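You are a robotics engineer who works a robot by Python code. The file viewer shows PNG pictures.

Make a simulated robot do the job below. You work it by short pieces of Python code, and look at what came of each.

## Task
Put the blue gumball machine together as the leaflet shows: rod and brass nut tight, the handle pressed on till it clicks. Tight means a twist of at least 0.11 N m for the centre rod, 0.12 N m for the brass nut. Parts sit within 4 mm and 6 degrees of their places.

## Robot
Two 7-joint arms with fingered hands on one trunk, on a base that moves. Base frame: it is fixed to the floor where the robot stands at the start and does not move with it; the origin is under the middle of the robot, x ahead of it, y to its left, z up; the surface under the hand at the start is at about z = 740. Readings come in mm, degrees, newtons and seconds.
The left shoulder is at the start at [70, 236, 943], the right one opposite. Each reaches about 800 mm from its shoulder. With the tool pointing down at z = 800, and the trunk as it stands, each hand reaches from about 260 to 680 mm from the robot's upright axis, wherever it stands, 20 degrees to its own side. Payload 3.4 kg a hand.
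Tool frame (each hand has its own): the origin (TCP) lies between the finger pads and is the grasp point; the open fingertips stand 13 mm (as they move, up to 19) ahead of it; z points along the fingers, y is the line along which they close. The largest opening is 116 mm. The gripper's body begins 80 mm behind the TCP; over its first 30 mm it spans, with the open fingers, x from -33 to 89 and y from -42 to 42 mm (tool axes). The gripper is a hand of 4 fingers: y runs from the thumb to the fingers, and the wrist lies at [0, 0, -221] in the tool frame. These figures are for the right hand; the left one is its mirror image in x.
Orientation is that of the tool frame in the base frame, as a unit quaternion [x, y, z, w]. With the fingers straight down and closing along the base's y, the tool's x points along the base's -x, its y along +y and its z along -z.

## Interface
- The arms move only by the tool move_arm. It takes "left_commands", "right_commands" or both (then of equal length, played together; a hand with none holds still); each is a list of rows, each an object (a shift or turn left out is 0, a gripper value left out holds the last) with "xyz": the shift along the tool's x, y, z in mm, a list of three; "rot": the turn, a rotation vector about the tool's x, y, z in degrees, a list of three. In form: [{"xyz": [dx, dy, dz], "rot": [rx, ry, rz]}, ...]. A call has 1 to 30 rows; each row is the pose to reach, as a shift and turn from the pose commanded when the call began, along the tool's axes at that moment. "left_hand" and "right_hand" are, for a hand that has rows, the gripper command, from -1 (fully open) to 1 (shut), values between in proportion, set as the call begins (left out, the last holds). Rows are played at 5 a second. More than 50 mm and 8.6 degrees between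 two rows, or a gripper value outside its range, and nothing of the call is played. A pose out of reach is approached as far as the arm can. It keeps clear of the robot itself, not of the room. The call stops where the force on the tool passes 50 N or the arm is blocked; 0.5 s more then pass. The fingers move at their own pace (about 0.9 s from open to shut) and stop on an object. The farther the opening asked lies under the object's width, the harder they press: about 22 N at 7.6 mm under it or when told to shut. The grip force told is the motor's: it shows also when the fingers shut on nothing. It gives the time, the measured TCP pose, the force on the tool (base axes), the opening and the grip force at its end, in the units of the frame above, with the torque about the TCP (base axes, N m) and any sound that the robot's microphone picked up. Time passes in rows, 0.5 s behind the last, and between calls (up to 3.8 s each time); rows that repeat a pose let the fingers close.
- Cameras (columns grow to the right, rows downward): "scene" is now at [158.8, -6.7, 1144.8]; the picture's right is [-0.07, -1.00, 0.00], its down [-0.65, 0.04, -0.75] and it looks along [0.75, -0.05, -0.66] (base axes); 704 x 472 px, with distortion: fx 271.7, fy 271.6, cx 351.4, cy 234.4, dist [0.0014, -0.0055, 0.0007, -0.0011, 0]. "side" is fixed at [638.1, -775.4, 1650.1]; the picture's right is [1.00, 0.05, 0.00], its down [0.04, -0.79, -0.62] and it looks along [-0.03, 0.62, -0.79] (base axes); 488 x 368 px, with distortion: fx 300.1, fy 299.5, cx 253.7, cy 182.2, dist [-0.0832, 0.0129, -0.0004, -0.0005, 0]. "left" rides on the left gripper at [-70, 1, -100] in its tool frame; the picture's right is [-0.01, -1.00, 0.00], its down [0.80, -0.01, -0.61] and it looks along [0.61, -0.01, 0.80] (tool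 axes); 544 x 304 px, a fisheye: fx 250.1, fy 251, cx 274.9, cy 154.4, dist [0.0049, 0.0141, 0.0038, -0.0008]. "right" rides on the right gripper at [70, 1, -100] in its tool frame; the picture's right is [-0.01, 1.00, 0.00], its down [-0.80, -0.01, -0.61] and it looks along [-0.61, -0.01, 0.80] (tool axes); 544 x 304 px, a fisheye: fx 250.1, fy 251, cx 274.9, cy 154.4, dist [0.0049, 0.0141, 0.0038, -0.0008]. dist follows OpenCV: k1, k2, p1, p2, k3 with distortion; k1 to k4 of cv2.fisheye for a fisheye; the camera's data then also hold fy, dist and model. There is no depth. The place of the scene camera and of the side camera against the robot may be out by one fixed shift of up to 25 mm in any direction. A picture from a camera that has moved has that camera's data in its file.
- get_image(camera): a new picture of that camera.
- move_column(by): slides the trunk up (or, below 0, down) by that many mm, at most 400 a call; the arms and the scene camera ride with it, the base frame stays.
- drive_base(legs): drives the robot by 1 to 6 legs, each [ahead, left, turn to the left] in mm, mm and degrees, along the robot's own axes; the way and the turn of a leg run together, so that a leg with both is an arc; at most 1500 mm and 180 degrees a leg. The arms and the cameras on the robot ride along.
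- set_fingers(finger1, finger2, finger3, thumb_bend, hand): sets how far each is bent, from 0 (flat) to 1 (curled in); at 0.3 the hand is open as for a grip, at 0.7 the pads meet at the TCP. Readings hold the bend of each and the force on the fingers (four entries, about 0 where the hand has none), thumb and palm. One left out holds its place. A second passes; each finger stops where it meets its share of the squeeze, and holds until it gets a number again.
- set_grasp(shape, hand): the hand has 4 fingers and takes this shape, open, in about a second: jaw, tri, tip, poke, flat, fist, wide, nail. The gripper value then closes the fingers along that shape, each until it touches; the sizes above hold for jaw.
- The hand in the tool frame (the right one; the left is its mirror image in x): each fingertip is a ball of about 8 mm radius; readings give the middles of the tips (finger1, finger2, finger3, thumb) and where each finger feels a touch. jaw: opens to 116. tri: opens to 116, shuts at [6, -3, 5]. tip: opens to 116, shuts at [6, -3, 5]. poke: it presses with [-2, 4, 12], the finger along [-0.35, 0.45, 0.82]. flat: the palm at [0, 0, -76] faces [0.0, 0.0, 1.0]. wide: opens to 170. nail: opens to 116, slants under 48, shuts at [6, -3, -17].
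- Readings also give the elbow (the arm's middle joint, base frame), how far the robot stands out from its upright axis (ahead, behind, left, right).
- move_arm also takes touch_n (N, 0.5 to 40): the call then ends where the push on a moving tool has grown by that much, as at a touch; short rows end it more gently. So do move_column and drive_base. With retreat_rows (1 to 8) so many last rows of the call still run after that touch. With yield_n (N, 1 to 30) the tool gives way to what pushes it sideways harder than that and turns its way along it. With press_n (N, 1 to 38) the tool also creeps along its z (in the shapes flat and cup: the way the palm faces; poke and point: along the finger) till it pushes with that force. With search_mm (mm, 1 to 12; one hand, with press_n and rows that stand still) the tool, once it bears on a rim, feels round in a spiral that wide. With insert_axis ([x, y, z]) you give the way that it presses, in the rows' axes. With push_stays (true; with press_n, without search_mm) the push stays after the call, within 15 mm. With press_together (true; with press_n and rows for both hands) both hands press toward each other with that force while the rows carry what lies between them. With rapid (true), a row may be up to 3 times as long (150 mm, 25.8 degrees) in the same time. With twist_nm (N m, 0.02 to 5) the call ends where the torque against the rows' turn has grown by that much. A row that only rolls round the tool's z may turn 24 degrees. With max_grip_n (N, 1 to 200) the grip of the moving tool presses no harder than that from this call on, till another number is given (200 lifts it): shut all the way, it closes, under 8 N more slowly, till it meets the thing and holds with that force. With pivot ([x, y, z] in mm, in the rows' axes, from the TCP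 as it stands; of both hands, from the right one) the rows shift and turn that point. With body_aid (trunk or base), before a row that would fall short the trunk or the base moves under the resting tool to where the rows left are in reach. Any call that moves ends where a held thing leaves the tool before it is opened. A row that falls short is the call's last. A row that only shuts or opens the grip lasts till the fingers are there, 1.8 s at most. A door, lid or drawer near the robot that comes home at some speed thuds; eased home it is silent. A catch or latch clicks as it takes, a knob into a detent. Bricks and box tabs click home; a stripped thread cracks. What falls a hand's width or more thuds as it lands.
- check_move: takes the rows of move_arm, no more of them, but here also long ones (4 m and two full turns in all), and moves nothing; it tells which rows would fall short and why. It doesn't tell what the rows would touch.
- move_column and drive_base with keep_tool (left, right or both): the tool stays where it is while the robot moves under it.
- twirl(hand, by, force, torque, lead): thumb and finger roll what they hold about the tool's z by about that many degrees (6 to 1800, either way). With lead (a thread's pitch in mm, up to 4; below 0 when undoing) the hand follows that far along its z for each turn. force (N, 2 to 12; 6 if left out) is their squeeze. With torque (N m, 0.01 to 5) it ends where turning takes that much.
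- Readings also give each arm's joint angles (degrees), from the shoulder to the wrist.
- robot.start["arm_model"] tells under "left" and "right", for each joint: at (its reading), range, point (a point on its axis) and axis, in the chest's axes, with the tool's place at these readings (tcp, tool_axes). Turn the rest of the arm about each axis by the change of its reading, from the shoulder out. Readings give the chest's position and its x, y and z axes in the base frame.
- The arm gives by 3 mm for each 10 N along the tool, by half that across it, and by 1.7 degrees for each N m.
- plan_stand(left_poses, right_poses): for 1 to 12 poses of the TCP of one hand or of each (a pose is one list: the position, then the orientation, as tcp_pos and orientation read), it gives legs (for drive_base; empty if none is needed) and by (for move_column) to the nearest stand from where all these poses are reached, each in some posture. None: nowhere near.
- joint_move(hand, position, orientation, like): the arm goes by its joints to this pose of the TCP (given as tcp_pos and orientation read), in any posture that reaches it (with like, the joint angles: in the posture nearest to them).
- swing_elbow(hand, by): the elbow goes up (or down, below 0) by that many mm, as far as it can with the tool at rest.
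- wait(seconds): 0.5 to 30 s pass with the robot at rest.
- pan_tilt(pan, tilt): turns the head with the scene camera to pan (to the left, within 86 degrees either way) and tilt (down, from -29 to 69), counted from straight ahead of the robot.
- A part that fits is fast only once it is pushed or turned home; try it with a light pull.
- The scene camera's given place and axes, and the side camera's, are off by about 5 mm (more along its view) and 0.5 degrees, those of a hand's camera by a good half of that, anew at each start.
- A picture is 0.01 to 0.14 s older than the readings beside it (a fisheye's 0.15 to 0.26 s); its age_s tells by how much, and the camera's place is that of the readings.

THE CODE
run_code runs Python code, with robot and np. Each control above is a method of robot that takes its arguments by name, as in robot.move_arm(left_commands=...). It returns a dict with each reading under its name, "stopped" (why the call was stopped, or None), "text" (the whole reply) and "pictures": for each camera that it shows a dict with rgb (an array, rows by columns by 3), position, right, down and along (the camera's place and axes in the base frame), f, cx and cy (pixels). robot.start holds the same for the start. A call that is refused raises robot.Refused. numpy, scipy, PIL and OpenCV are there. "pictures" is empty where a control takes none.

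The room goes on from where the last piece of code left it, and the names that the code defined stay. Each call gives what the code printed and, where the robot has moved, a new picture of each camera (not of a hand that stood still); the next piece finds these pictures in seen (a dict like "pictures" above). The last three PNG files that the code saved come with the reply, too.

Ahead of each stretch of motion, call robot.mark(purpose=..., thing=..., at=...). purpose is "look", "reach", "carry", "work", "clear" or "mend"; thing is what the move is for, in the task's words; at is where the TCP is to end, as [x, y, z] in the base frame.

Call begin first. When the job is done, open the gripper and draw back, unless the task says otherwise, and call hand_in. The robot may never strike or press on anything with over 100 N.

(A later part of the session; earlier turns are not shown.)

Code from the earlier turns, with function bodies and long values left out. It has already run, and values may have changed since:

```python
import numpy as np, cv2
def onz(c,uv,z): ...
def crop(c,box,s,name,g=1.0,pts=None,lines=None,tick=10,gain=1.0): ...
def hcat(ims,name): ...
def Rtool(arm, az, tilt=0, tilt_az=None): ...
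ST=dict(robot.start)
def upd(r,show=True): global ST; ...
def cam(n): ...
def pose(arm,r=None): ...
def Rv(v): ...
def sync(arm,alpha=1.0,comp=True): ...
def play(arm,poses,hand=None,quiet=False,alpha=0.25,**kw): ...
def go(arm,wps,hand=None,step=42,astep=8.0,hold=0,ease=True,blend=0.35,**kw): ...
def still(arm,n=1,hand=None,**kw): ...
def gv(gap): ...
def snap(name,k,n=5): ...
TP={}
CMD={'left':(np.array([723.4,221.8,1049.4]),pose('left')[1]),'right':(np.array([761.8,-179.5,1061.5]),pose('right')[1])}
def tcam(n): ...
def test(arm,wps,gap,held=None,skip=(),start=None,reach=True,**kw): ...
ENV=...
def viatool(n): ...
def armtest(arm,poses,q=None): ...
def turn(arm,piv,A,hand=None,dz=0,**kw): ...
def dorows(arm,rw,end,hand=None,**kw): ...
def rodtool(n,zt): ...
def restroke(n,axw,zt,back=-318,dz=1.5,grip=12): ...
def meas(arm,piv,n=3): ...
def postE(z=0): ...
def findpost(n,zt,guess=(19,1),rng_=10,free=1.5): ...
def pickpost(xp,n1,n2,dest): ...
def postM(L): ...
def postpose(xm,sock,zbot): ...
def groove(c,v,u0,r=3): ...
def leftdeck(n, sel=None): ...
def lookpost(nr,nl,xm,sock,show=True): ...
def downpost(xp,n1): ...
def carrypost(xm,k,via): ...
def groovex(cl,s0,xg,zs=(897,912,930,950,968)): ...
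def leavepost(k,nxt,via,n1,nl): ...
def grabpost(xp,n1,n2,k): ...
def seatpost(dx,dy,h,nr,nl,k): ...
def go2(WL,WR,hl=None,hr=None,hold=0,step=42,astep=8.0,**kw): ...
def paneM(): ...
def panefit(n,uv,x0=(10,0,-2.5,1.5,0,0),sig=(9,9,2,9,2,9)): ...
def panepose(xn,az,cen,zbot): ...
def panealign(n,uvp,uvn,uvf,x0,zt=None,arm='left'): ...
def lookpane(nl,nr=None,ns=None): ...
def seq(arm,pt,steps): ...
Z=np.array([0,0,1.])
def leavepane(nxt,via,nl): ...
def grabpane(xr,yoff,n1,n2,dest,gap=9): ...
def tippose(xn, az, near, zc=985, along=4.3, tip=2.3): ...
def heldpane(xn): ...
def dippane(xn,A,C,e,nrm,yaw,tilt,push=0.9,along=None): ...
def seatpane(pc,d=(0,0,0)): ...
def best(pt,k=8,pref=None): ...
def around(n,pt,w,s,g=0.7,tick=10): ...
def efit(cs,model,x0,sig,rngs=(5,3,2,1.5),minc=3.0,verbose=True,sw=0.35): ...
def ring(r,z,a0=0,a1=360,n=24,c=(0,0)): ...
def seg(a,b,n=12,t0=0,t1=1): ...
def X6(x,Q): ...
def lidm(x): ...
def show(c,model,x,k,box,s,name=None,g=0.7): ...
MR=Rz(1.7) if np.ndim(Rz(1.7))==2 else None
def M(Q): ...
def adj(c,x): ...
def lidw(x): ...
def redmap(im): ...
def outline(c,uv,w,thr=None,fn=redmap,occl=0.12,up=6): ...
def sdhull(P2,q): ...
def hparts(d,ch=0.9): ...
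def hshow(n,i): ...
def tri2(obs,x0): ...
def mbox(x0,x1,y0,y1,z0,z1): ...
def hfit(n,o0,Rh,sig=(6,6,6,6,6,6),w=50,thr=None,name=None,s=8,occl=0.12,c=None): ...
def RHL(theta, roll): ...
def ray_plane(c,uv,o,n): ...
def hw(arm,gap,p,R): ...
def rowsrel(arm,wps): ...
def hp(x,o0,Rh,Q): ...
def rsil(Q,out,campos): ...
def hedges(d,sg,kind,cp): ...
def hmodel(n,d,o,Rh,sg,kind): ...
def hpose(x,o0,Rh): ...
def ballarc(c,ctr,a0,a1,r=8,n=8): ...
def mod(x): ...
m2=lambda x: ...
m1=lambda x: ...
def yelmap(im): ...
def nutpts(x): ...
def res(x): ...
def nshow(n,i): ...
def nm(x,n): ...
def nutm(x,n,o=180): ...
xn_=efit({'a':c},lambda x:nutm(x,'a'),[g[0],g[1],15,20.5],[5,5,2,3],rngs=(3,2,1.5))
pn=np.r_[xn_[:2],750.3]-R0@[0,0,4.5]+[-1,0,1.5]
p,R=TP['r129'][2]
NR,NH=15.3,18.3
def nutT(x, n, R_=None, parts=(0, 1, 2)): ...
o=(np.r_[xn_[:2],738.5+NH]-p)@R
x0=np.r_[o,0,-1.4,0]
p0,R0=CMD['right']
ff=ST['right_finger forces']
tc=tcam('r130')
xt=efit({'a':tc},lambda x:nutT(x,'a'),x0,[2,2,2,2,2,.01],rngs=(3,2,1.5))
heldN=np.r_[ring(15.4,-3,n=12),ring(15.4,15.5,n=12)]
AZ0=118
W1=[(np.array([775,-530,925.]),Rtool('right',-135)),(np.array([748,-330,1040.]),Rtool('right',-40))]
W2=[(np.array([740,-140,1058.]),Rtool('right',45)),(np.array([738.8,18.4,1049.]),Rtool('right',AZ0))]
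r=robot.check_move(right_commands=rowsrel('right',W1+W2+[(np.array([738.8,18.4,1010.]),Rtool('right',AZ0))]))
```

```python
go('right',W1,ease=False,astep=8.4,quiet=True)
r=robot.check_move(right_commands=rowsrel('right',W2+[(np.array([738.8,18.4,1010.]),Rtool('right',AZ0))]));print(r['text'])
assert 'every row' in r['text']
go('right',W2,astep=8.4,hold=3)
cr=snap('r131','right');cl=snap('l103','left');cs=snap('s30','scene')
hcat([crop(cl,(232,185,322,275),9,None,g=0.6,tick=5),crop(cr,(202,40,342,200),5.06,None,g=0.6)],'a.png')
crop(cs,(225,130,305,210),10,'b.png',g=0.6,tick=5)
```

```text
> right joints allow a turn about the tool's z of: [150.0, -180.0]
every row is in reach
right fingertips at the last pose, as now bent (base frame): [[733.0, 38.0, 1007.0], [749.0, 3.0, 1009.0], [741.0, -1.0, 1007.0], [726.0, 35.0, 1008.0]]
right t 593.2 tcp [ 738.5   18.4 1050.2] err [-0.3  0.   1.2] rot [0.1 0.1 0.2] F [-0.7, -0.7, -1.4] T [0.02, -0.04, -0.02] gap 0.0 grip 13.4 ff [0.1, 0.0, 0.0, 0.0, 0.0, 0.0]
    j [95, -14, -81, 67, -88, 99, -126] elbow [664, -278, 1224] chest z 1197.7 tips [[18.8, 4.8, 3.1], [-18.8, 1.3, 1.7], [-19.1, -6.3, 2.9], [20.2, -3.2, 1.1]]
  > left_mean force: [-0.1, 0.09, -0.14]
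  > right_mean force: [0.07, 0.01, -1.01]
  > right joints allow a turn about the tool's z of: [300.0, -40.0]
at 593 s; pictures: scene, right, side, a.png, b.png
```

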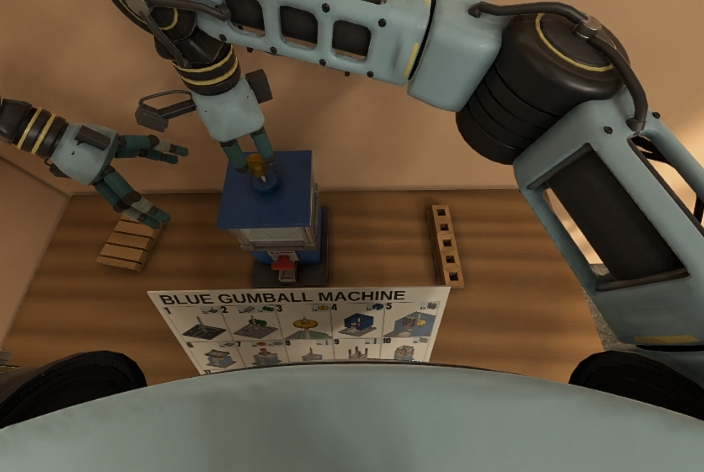

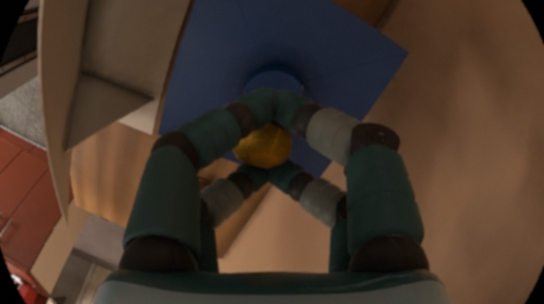

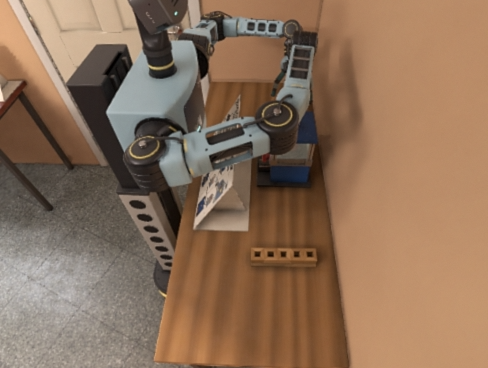

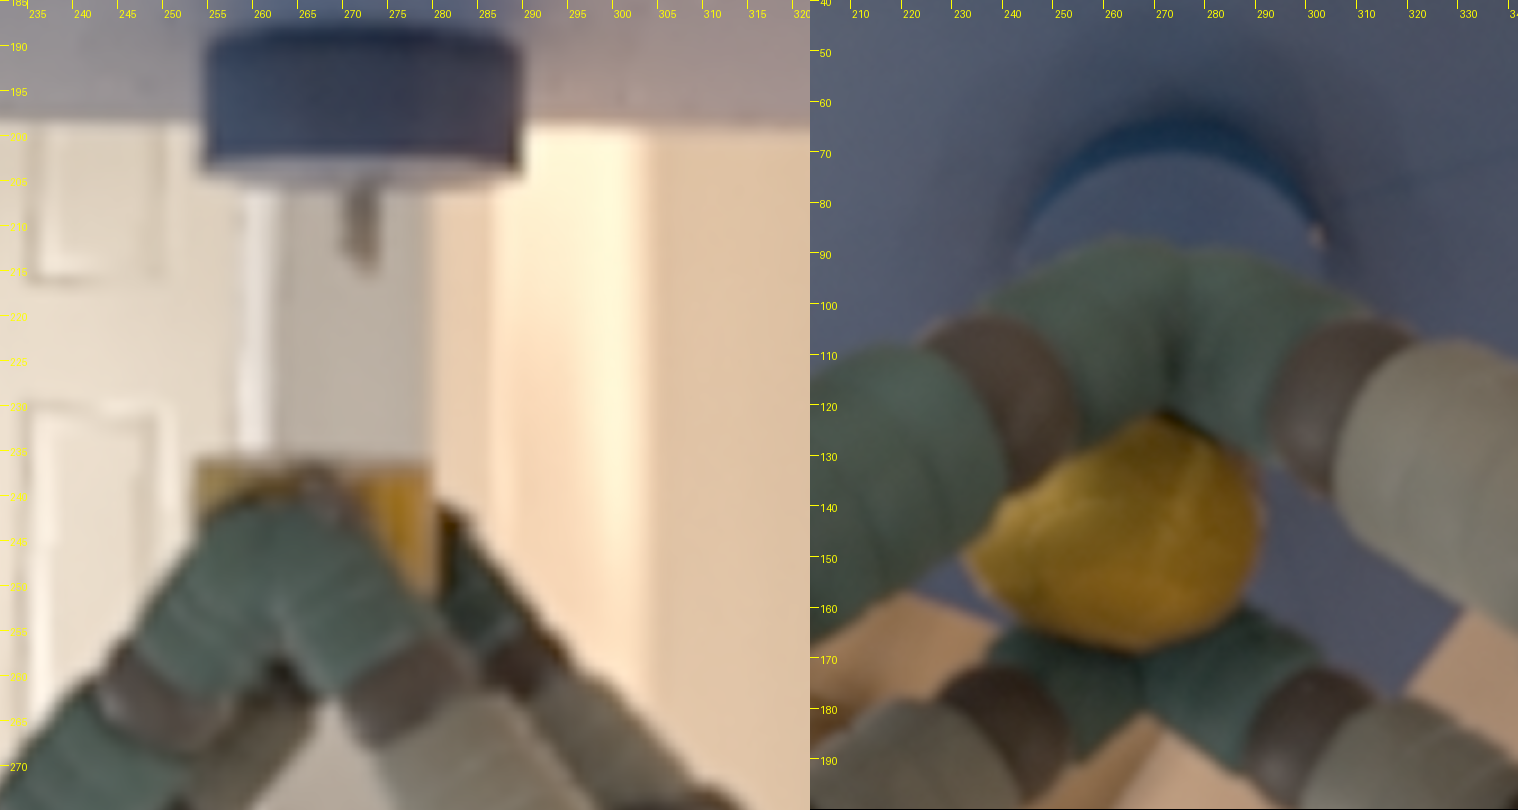

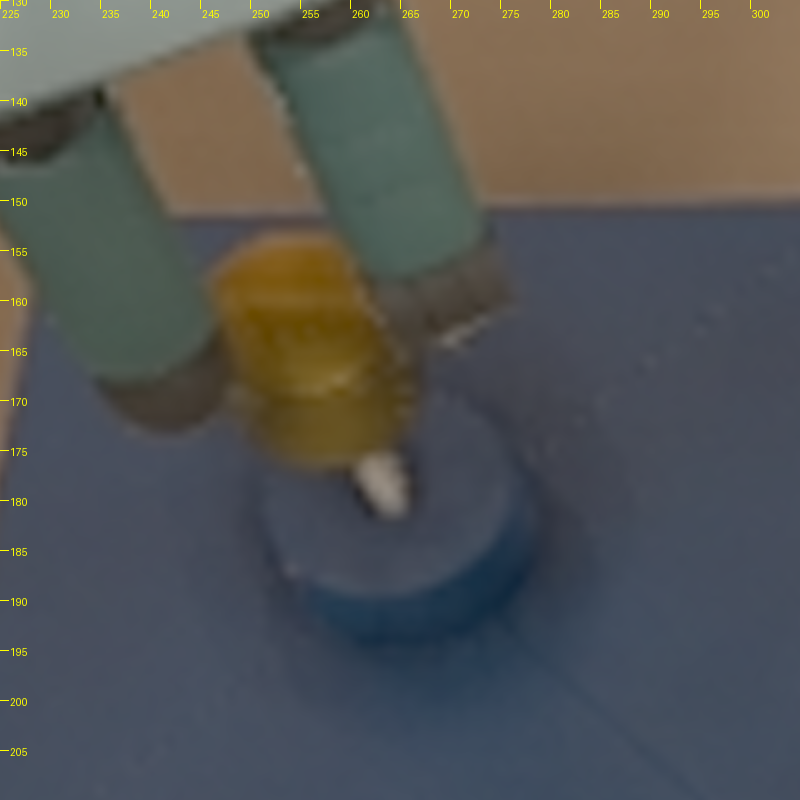

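```python
cr2=snap('r132','right');cl2=snap('l104','left');cs2=snap('s31','scene')
hcat([crop(cam('r131'),(222,100,312,190),9,None,g=0.6,tick=5),crop(cr2,(222,100,312,190),9,None,g=0.6,tick=5)],'a.png')
crop(cl2,(242,195,302,255),14,'b.png',g=0.6,tick=5)
```

```text
at 593 s; pictures: a.png, b.png
```

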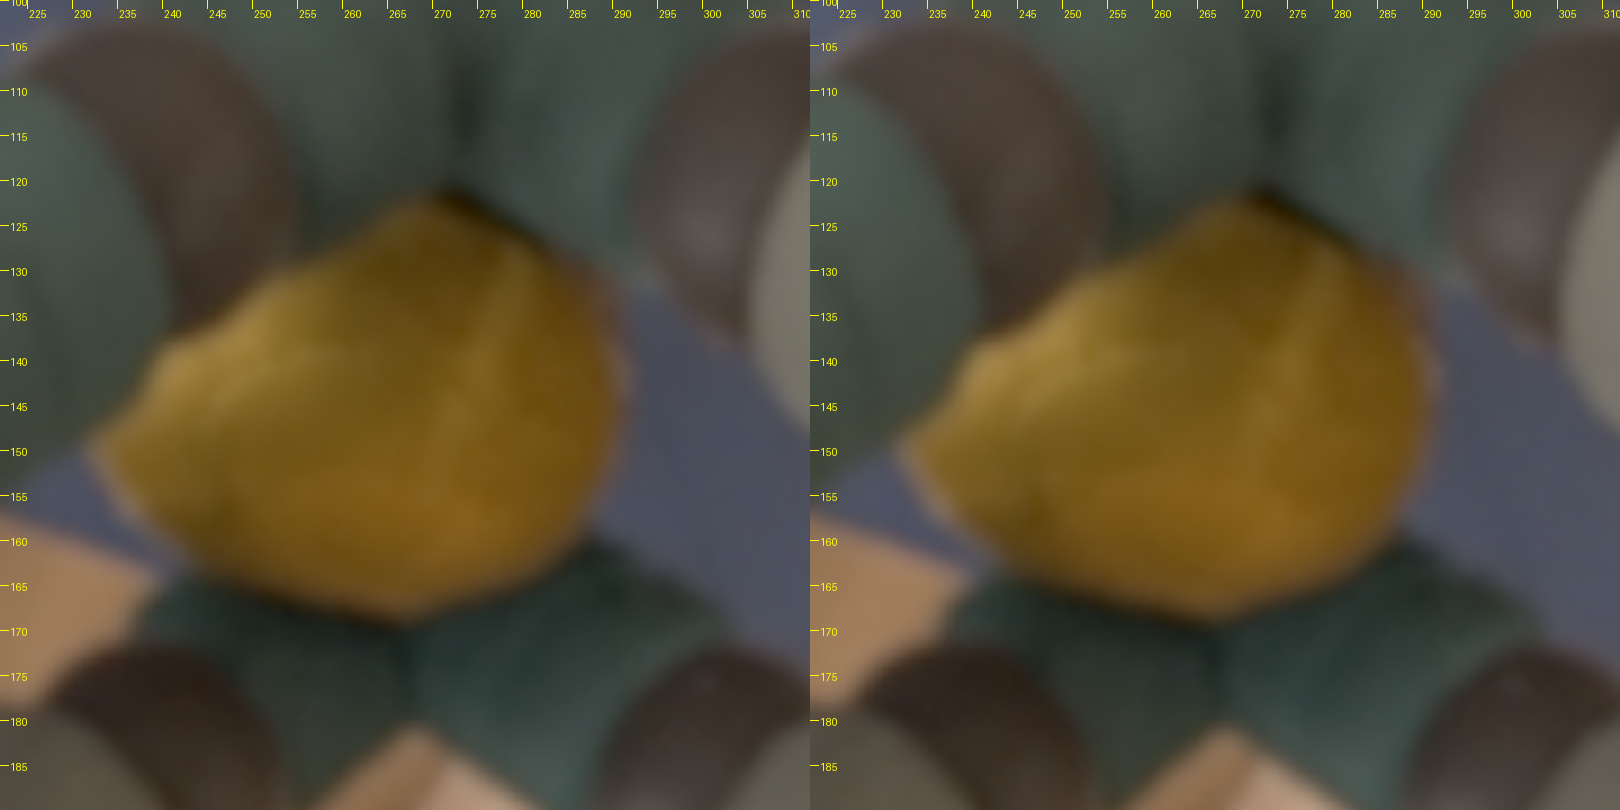

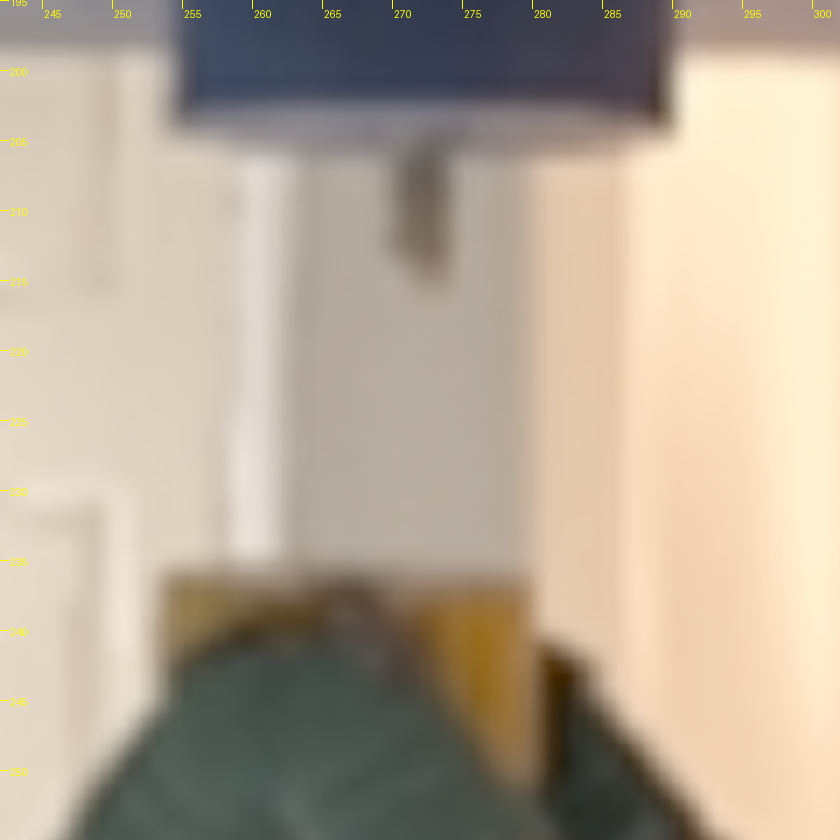

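```python
tc=tcam('r132');p,R=TP['r132'][2]
def nutc(x,n='a'): return [(n,X6(x,ring(NR-.3,.4,a,b,k))) for a,b,k in((65,125,8),(150,250,12))]
xt=efit({'a':tc},nutc,[0.5,-5.2,-1.9,0,0,0],[2,2,.5,.5,.5,.01],rngs=(3,2,1.5))
Rb=R.T@MR@np.diag([1,-1,-1]);ob=(np.array([738.6,18.6,997.3])-p)@R
def lidc(x,n='a'):
    T_=lambda Q:Q@(Rv(x[3:6])@Rb).T+x[:3]
    a=75.2;d=16.6;yaw=np.degrees(np.arctan2(Rb[1,0],Rb[0,0]))
    E=[ring(20.75,0,-yaw-65,-yaw+65,16),seg((-a,-a,d),(-a,a,d),10,.25,.95),seg((a,-a,d),(-a,-a,d),8,.03,.3),seg((a,-a,d),(a,a,d),8,.03,.35)]
    return [(n,T_(Q)) for Q in E]
xb=efit({'a':tc},lidc,np.r_[ob,0,0,0],[4,4,2,.3,.3,1],rngs=(5,3,2,1.5))
show(tc,lambda x:lidc(xb)+nutc(xt),0,'a',(140,0,430,190),5,'a.png')
print('nut minus boss (world)',(R@(xt[:3]-xb[:3])).round(2))
cs=cam('s31');print('scene rod base',onz(cs,np.array([(263.9,179.9)]),997.3),'boss',onz(cs,np.array([(263.6,179.5)]),997.3))
```

```text
fit [ 1.49 -5.49 -1.64 -0.98  0.09 -0.  ]
  n [7, 12] mean [-0.12, 0.0] sd [0.68, 0.71]
  +- [0.52 0.16 0.56 1.23 0.51 0.01]
fit [ 1.46  0.43 47.86  2.41 -0.27  0.6 ]
  n [16, 9, 8, 8] mean [0.08, -0.01, 0.25, 0.1] sd [0.34, 0.34, 0.32, 0.09]
  +- [0.08 0.11 0.29 0.15 0.34 0.13]
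nut minus boss (world) [-5.15 -2.81 49.5 ]
scene rod base [[736.02  18.23 997.3 ]] boss [[736.83  18.84 997.3 ]]
at 593 s; pictures: a.png
```

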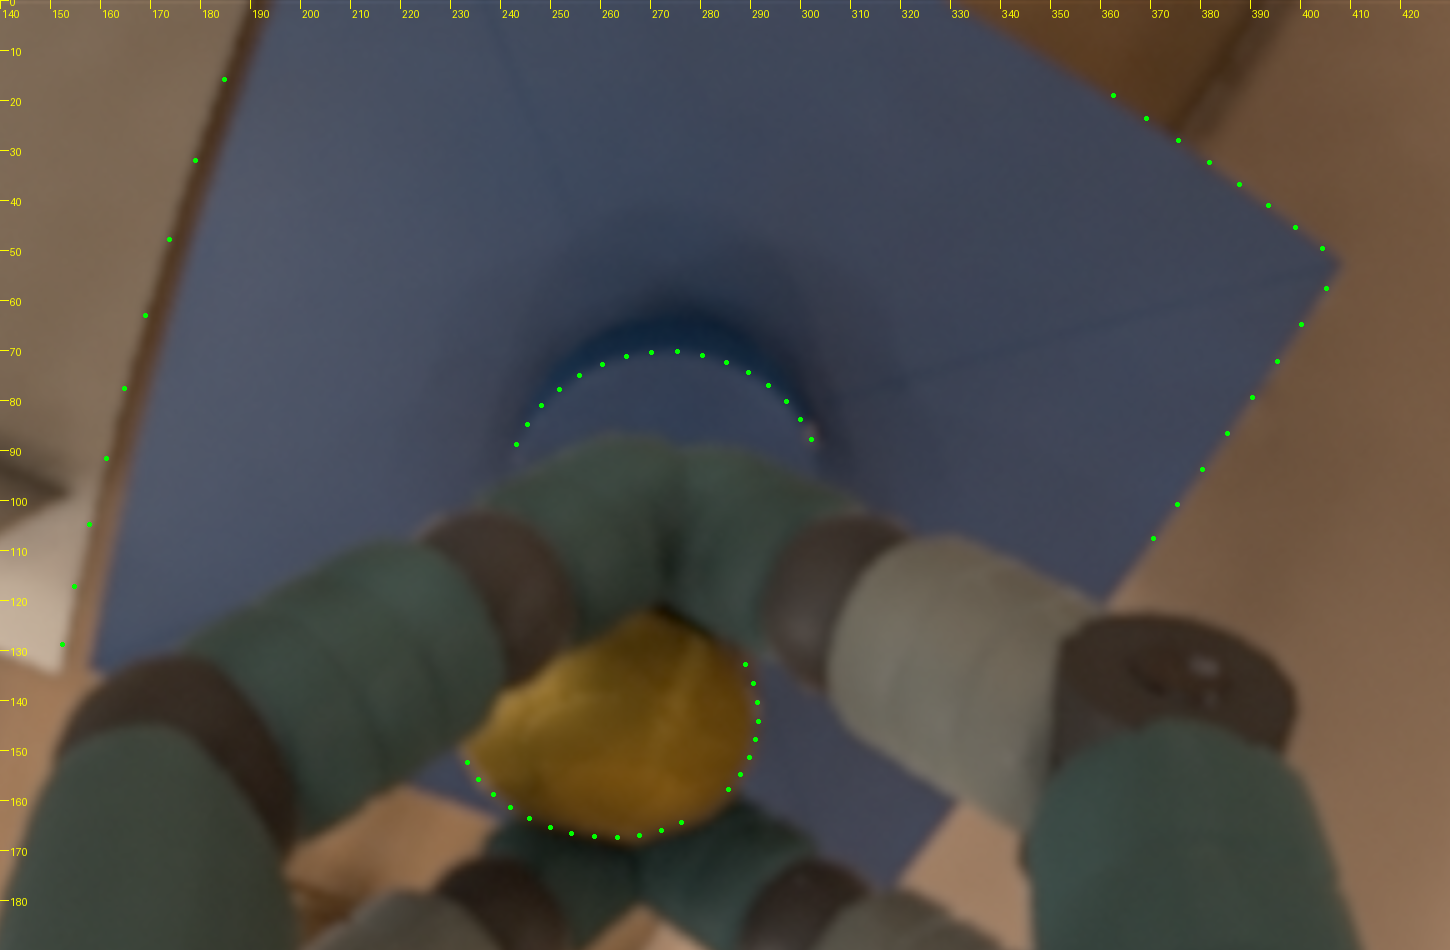

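```python
xb=efit({'a':tc},lidc,[0,0.5,51,0,0,0],[4,4,3,.3,.3,1],rngs=(2.2,1.8,1.5))
print('nut minus boss (world)',(R@(np.array([1.0,-5.4,-1.9])-xb[:3])).round(2))
cl=viatool('l104')
def wm(x):
    # x: rod axis xy, nut xy, z of the nut's bottom
    o=np.degrees(np.arctan2(cs['position'][1]-18,cs['position'][0]-738))
    return [('s',ring(20.75,997.3,o-85,o+85,16,c=x[:2])),('s',ring(20.75,997.3,o+95,o+150,6,c=x[:2])),('s',ring(NR,x[4],o-75,o+5,9,c=x[2:4])),('s',ring(NR-.3,x[4]+NH-.4,o+150,o+255,9,c=x[2:4]))]
xs=efit({'s':cs},wm,[736.8,18.8,731.3,16.2,1033.5],[3,3,3,3,.7],rngs=(2,1.5,1.2))
hcat([show(tc,lambda x:lidc(xb),0,'a',(140,0,430,190),3.7),show(cs,wm,xs,'s',(235,140,295,200),11.7)],'a.png')
print(xs[2:4]-xs[:2])
```

```text
fit [-0.    0.56 52.65 -0.02 -0.07 -0.35]
  n [15, 9, 8, 8] mean [-0.02, -0.07, 0.07, 0.04] sd [0.22, 0.28, 0.11, 0.08]
  +- [0.08 0.11 0.25 0.15 0.26 0.12]
nut minus boss (world) [-5.63 -1.98 54.56]
fit [ 737.2    18.61  731.36   15.35 1033.52]
  n [16, 4, 9, 7] mean [-0.02, -0.02, -0.05, -0.15] sd [0.18, 0.22, 0.1, 0.42]
  +- [0.23 0.23 0.55 0.5  0.68]
[-5.84 -3.26]
at 593 s; pictures: a.png
```

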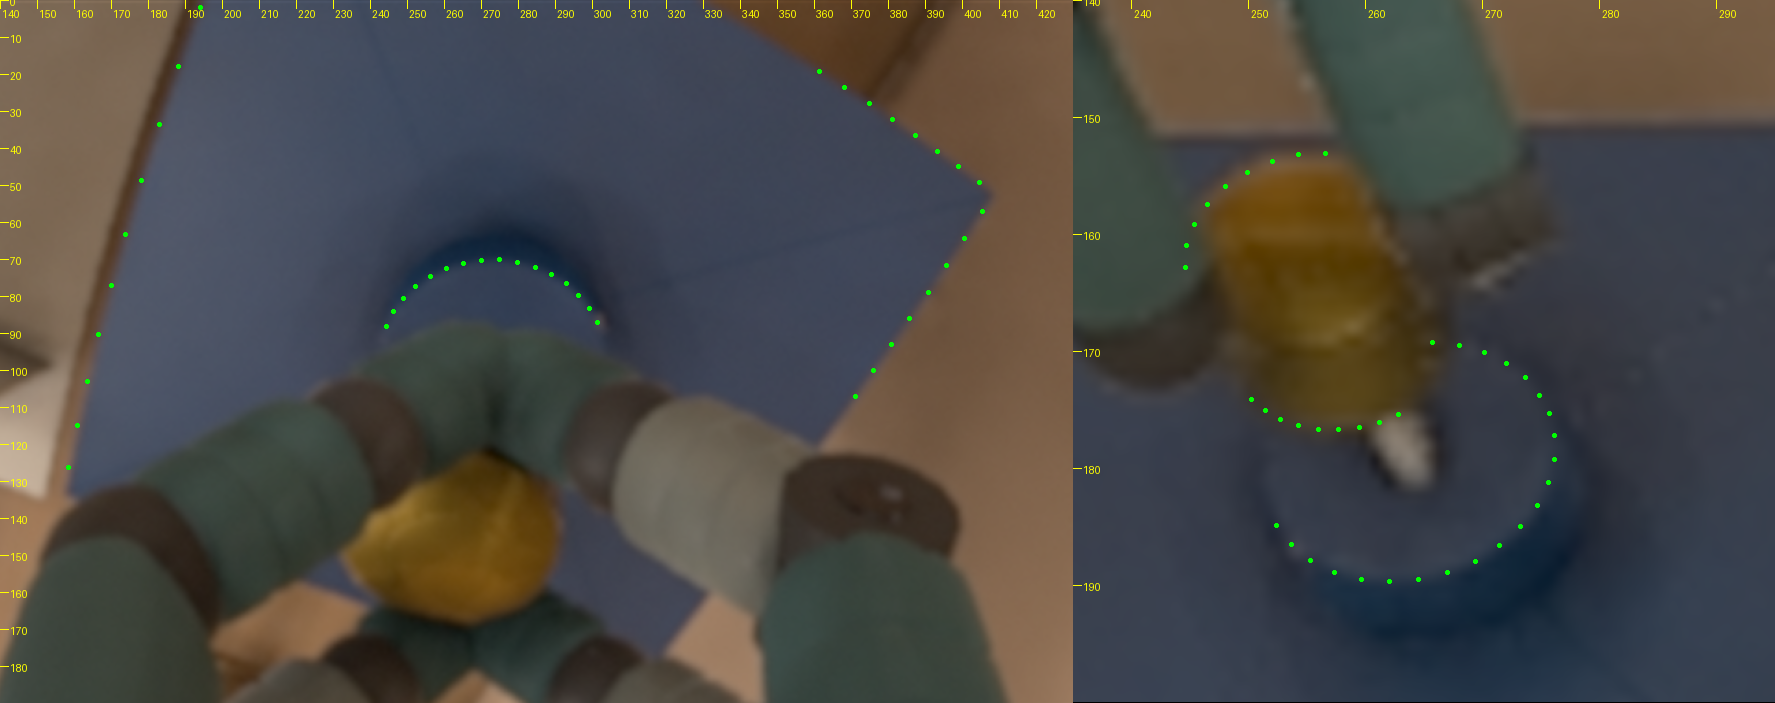

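```python
p0,R0=CMD['right'];d=np.array([5.8,2.4,0])
r=play('right',[(p0+d*f-Z*s,R0) for f,s in((.5,4),(1,9),(1,14),(1,19),(1,22.5),(1,25),(1,27),(1,29),(1,31),(1,33))],touch_n=2)
cr=snap('r133','right');cl=snap('l105','left');cs=snap('s32','scene')
hcat([crop(cl,(242,185,302,245),13,None,g=0.6,tick=5),crop(cr,(212,70,332,190),6.5,None,g=0.6,tick=5)],'a.png')
crop(cs,(235,140,295,200),12,'b.png',g=0.6,tick=5)
```

```text
right t 595.9 tcp [ 744.8   20.1 1017.7] err [ 0.3 -0.7  1.4] rot [-0.4  0.1  0.1] F [-0.9, -0.5, -0.3] T [-0.25, -0.05, 0.02] gap 0.0 grip 14.4 ff [17.4, 0.1, 33.4, 0.0, 0.0, 0.0]
    j [92, -15, -84, 66, -90, 96, -127] elbow [664, -275, 1208] chest z 1197.6 tips [[18.7, 4.2, 4.0], [-18.8, 1.3, 1.7], [-19.1, -6.3, 2.9], [20.9, -1.7, 1.4]]
STOPPED: stopped in row 10 (right hand): the force on the tool changed by as much as was asked; the commanded pose now lies on the row's line, as far along as the tool got
  > right_touch: [[16.1, 2.4, 2.9], -, [-14.8, -5.6, 7.4], -]
  > right joints allow a turn about the tool's z of: [300.0, -40.0]
at 596 s; pictures: scene, right, side, a.png, b.png
```

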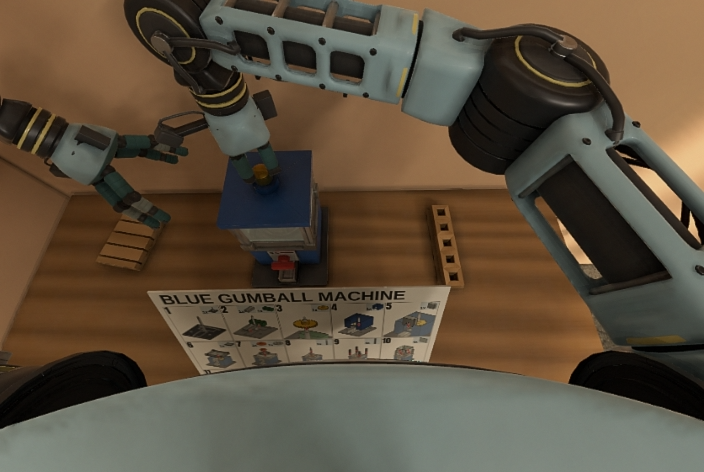

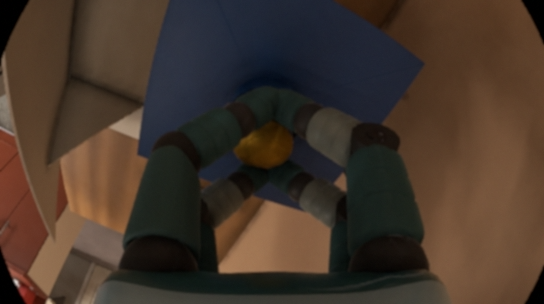

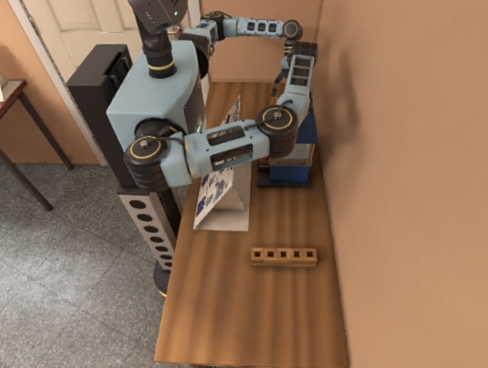

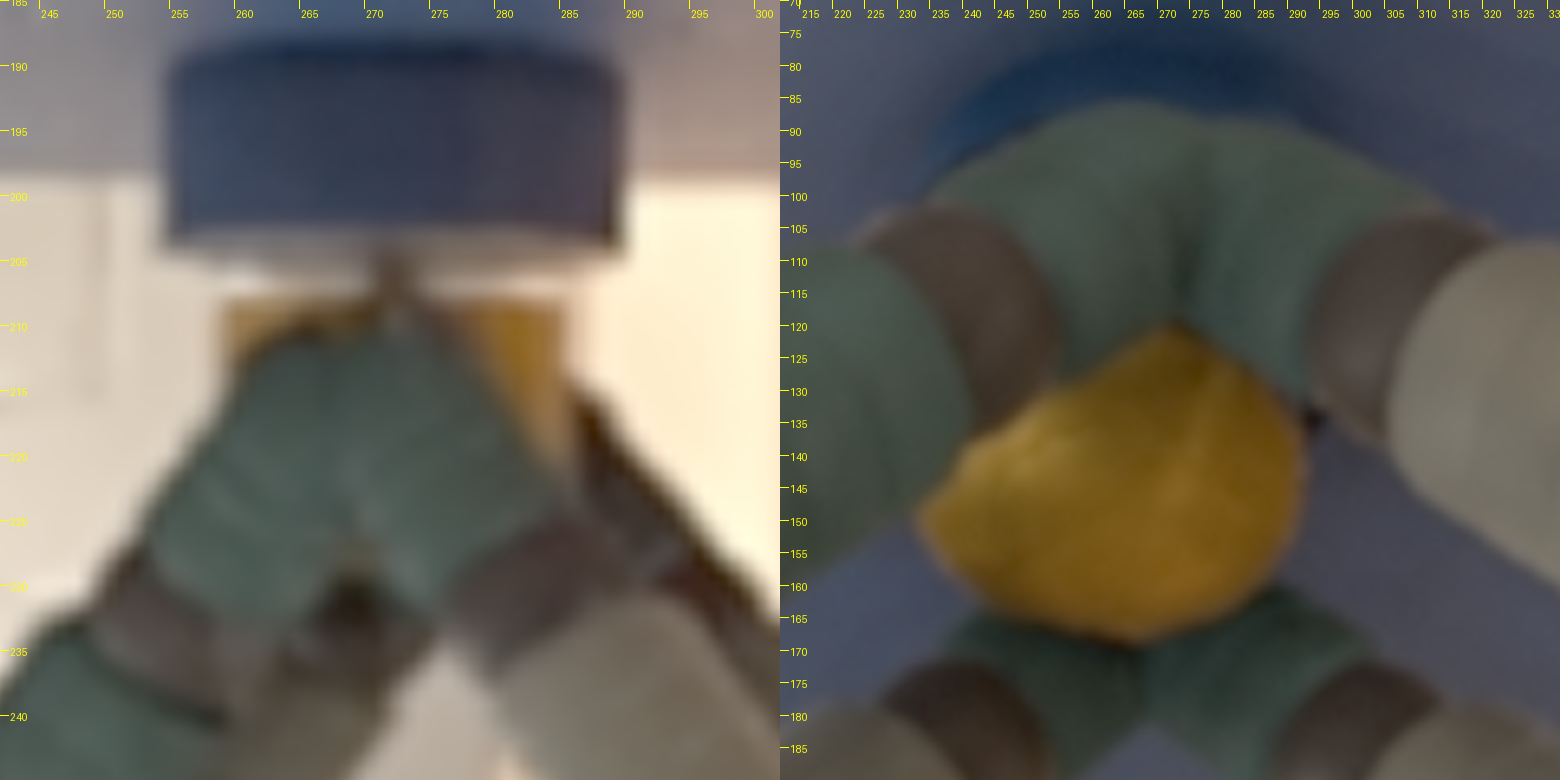

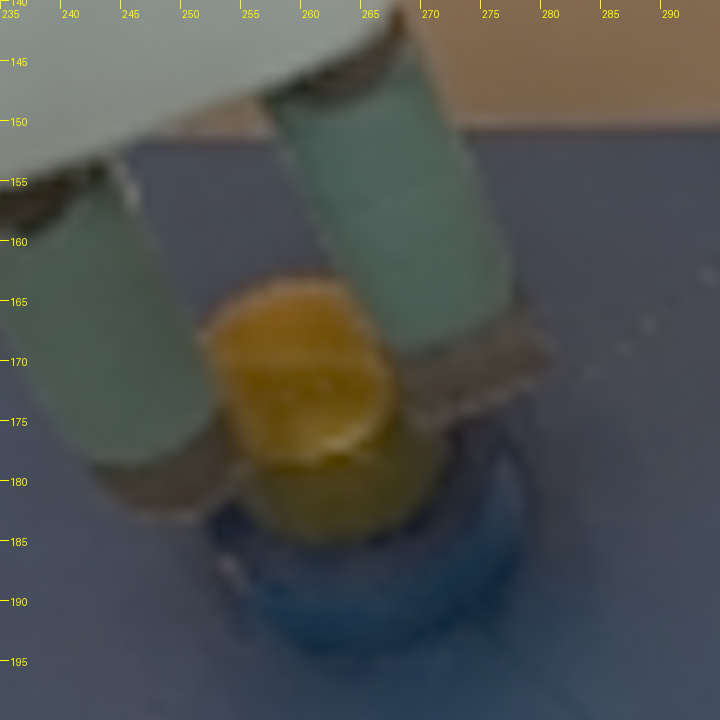

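```python
p0,R0=CMD['right']
robot.mark(purpose="work", thing="brass nut", at=[738.6,18.0,1014.5])
still('right',2,hand=gv(30),quiet=True)
print(ST['right_finger forces'],ST['right_finger_gap'],ST['right_torque'])
assert max(ST['right_finger forces'])<2
dv=R0@np.array([1.0,-5.2,0])-2.6*Z
Rs=Rtool('right',AZ0+32)
play('right',[(p0+dv*f,Rtool('right',AZ0+32*f)) for f in(.25,.5,.75,1,1,1,1)])
cr=snap('r134','right');cl=snap('l106','left');tc=tcam('r134')
def nutf(x,n='a'): return [(n,X6(x,ring(NR-.3,.4,70,290,20))),(n,X6(x,ring(NR,NH,-55,55,10)))]
xt=efit({'a':tc},nutf,[0,0,-4,0,0,0],[2,2,2,.3,.3,.01],rngs=(4,2.5,1.5))
hcat([crop(cl,(242,185,302,245),13,None,g=0.6,tick=5),show(tc,nutf,xt,'a',(212,70,332,190),6.5)],'a.png')
```

```text
> left_mean force: [0.01, -0.23, -0.2]
  > right_mean force: [0.3, 0.23, -0.67]
  > right joints allow a turn about the tool's z of: [300.0, -40.0]
[0.0, 0.0, 0.0, 0.1, 0.0, 0.0] 30.4 [-0.01, -0.04, -0.01]
right t 598.8 tcp [ 739.8   19.1 1015.7] err [0.1 0.6 0.6] rot [ 0.   0.1 -0. ] F [-0.7, 0.1, 0.7] T [-0.04, 0.01, 0.01] gap 30.0 grip 0.1 ff [0.1, 0.0, 0.0, 0.0, 0.0, 0.1]
    j [92, -14, -85, 68, -90, 95, -158] elbow [665, -279, 1211] chest z 1197.7 tips [[19.4, 23.9, 3.6], [-18.2, 22.9, 4.2], [-18.7, -23.2, 5.1], [18.9, -23.0, 5.1]]
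  > left_mean force: [-0.12, -0.04, 0.02]
  > right_mean force: [-0.02, 0.18, -0.43]
  > right joints allow a turn about the tool's z of: [330.0, -10.0]
fit [ 0.07 -0.77 -4.97  0.23 -0.01  0.  ]
  n [20, 10] mean [0.0, -0.01] sd [0.15, 0.26]
  +- [0.19 0.07 0.23 0.36 0.29 0.01]
at 599 s; pictures: scene, right, side, a.png
```

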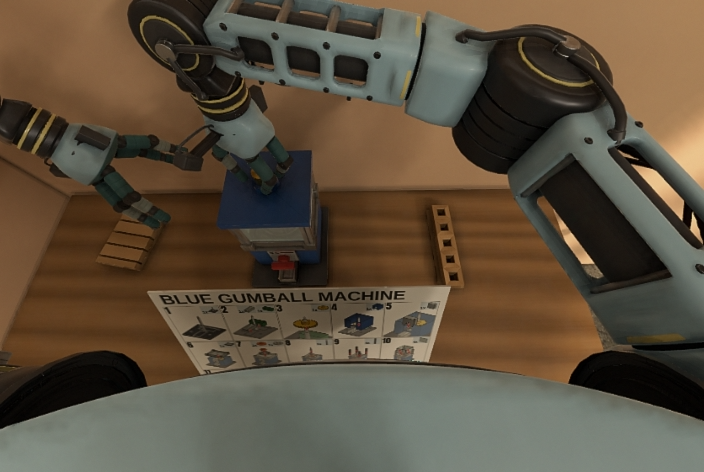

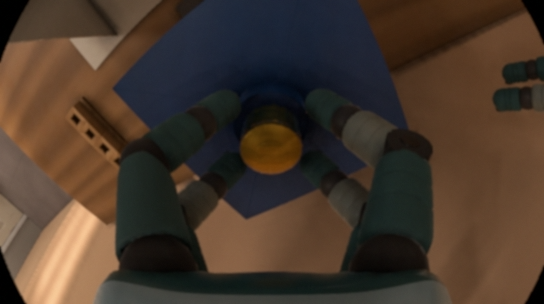

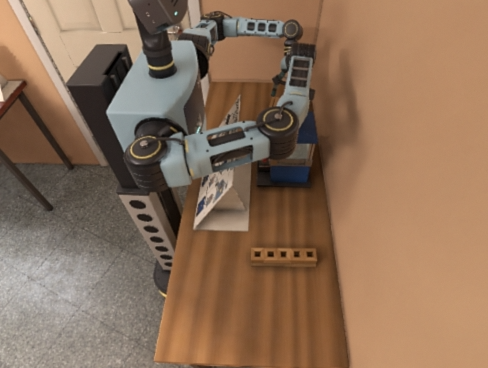

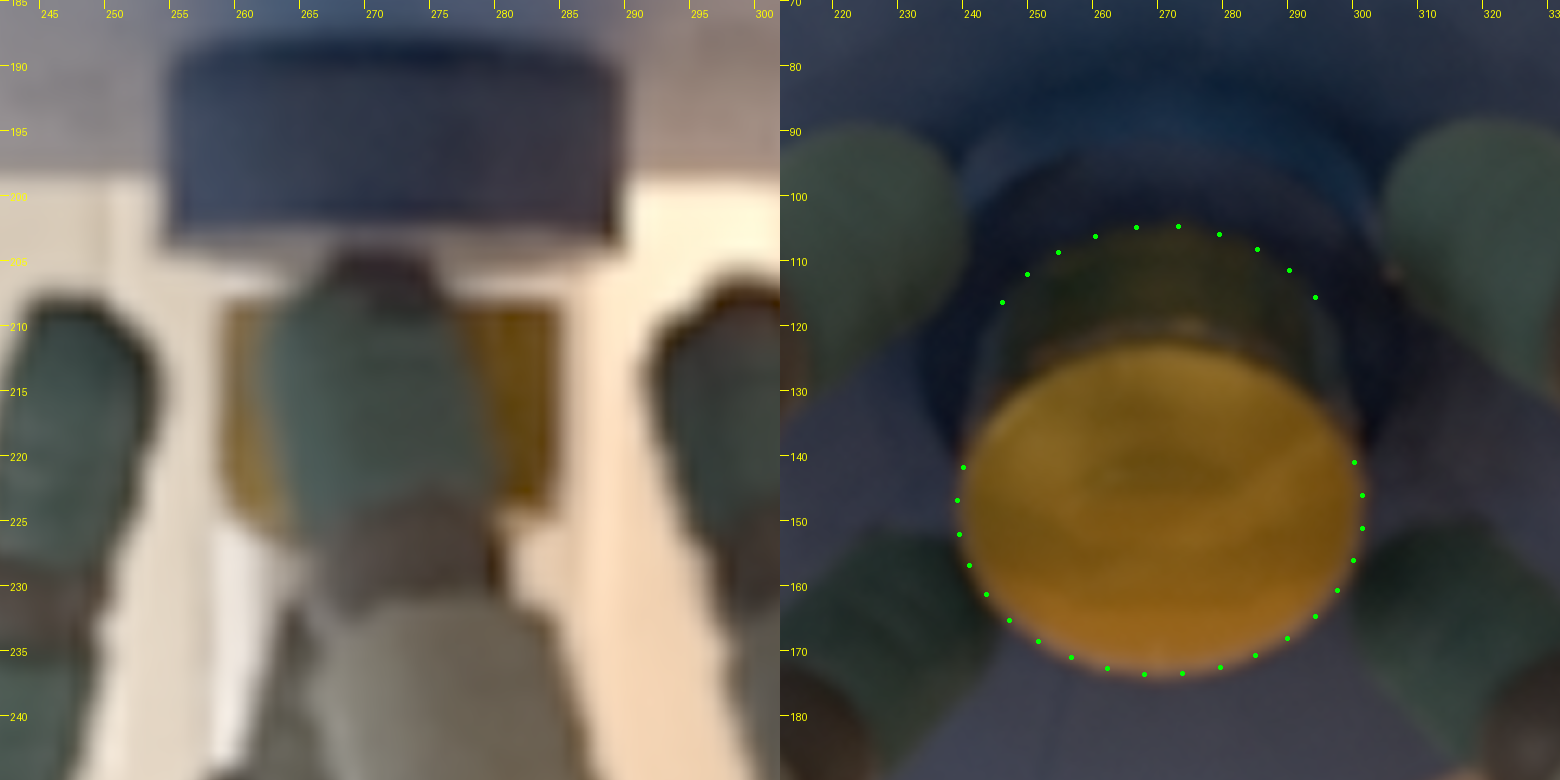

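```python
p0,R0=CMD['right']
pn=p0+R0@[0.05,-0.7,0]
play('right',[(pn,R0)]*3,hand=gv(4),max_grip_n=14)
def roll(total,step=24,hold=0,**kw):
    n=int(np.ceil(abs(total)/step));A=list(np.linspace(0,total,n+1)[1:])+[total]*hold
    j0=ST['right_joint angles'][6]
    r=robot.move_arm(right_commands=[dict(xyz=[0.,0.,0.],rot=[0.,0.,float(a)]) for a in A],**kw);upd(r,False)
    print('t',r['t'],'turned',round(ST['right_joint angles'][6]-j0,1),'j7',ST['right_joint angles'][6],'tcp',ST['right_tcp_pos'],'F',ST['right_ft_force'],'T',ST['right_torque'],'gap',ST['right_finger_gap'],'ff',ST['right_finger forces'],'| stopped:',r['stopped'],'| heard:',r.get('heard'))
    return r
ff=ST['right_finger forces']
if min(ff[0],ff[1],ff[2],ff[4])>1.5:
    r=roll(318,16,press_n=2,twist_nm=0.12);sync('right')
cr=snap('r135','right');cl=snap('l107','left')
hcat([crop(cl,(242,185,302,245),13,None,g=0.6,tick=5),crop(cr,(212,70,332,190),6.5,None,g=0.6,tick=5)],'a.png')
```

```text
right t 600.8 tcp [ 739.5   18.2 1015.2] err [ 0.1  0.1 -0.1] rot [ 0.1 -0.1 -0.1] F [0.0, -1.7, 0.4] T [0.02, -0.01, -0.02] gap 4.9 grip 5.8 ff [7.6, 9.2, 9.0, 0.0, 9.0, 0.0]
    j [92, -14, -85, 68, -90, 95, -158] elbow [665, -280, 1211] chest z 1197.7 tips [[18.8, 9.6, 2.9], [-19.1, 7.4, 3.2], [-19.2, -7.6, 3.4], [20.1, -6.3, 3.3]]
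  > left_mean force: [0.16, 0.01, -0.03]
  > right_mean force: [0.01, -0.91, 0.02]
  > right_touch: [[13.7, 7.2, 3.0], [-14.0, 4.9, 2.9], [-14.5, -5.2, 2.1], [13.8, -4.9, 3.5]]
  > right joints allow a turn about the tool's z of: [330.0, -10.0]
t 605.4 turned 318.2 j7 160.5 tcp [739.3, 18.4, 1015.2] F [1.7, 0.4, 1.1] T [0.04, -0.02, 0.02] gap 2.9 ff [0.6, 2.0, 4.4, 0.0, 4.4, 0.0] | stopped: None | heard: None
at 605 s; pictures: scene, right, side, a.png
```

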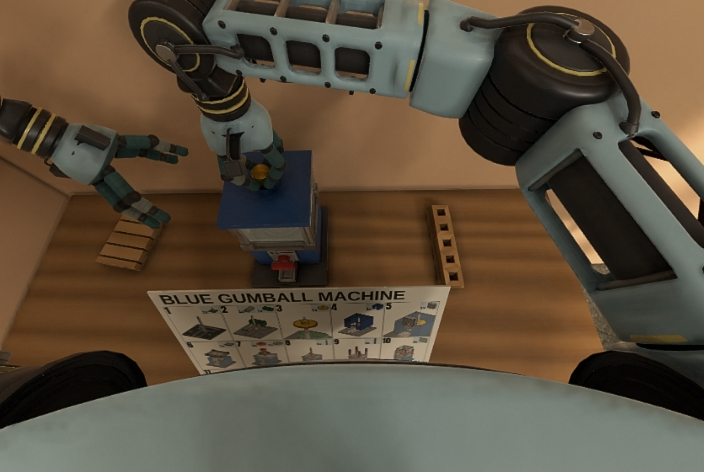

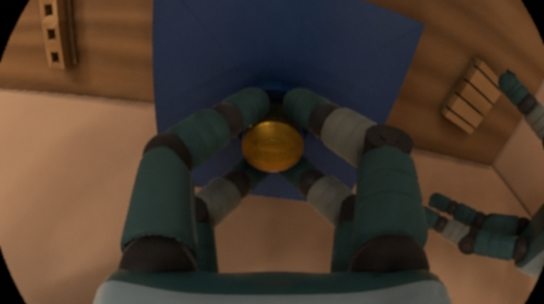

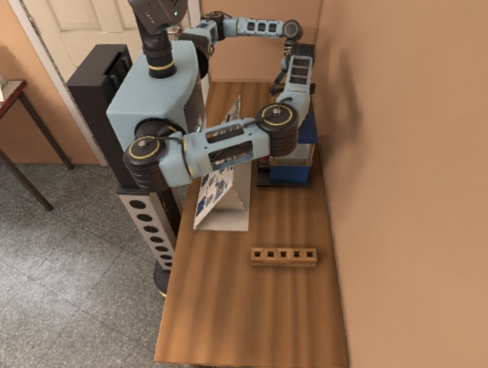

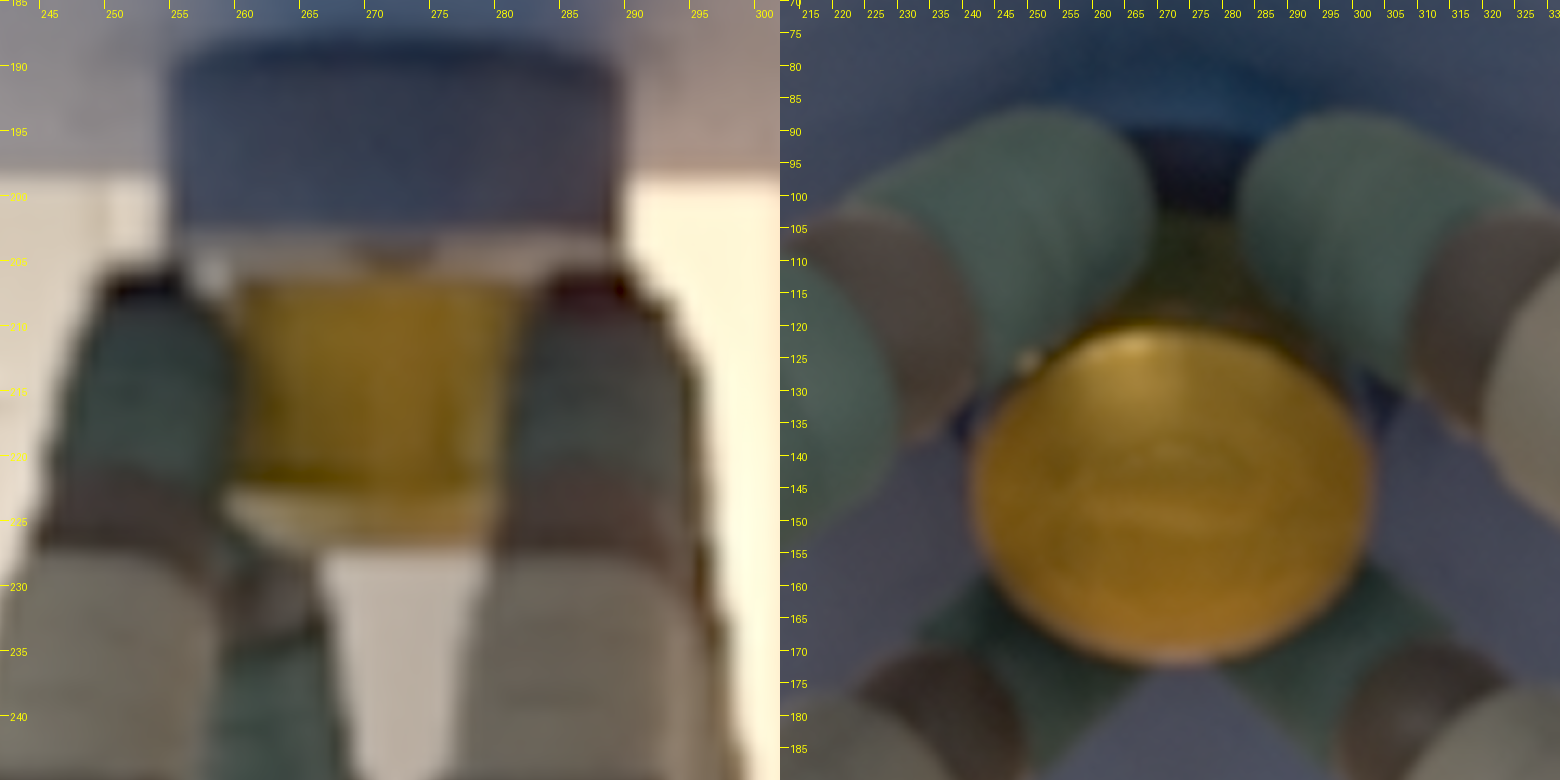

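```python
def stroke(total=318,gap=3,tw=0.1,step=24):
    j=ST['right_joint angles'][6];back=-(j+158)
    n=int(np.ceil(abs(back)/24));A=[0]+list(np.linspace(0,back,n+1)[1:])
    r=robot.move_arm(right_commands=[dict(xyz=[0.,0.,0.],rot=[0.,0.,float(a)]) for a in A],right_hand=gv(26));upd(r,False)
    print('back: j7',ST['right_joint angles'][6],'tcp',ST['right_tcp_pos'],'ff',ST['right_finger forces'],r['stopped'])
    assert not r['stopped']
    n=int(np.ceil(total/step));A=[0]+list(np.linspace(0,total,n+1)[1:]);j0=ST['right_joint angles'][6]
    r=robot.move_arm(right_commands=[dict(xyz=[0.,0.,0.],rot=[0.,0.,float(a)]) for a in A],right_hand=gv(gap),twist_nm=tw);upd(r,False);sync('right')
    print('t',r['t'],'turned',round(ST['right_joint angles'][6]-j0,1),'j7',ST['right_joint angles'][6],'tcp',ST['right_tcp_pos'],'F',ST['right_ft_force'],'T',ST['right_torque'],'gap',ST['right_finger_gap'],'ff',ST['right_finger forces'],'| stopped:',r['stopped'],'| heard:',r.get('heard'))
    return r
def nlook(nr,nl):
    cr=snap(nr,'right');cl=snap(nl,'left')
    hcat([crop(cl,(242,185,302,245),13,None,g=0.6,tick=5),crop(cr,(212,70,332,190),6.5,None,g=0.6,tick=5)],'a.png')
r=stroke();nlook('r136','l108')
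```

```text
back: j7 -158.3 tcp [739.3, 18.6, 1014.8] ff [0.0, 0.1, 0.0, 0.1, 0.1, 0.0] None
t 614.2 turned 318.2 j7 159.9 tcp [738.8, 20.5, 1014.2] F [-0.2, 1.8, 0.4] T [0.02, 0.01, 0.03] gap 1.9 ff [4.6, 4.7, 5.0, 0.0, 4.9, 0.0] | stopped: None | heard: None
at 614 s; pictures: scene, side, a.png
```

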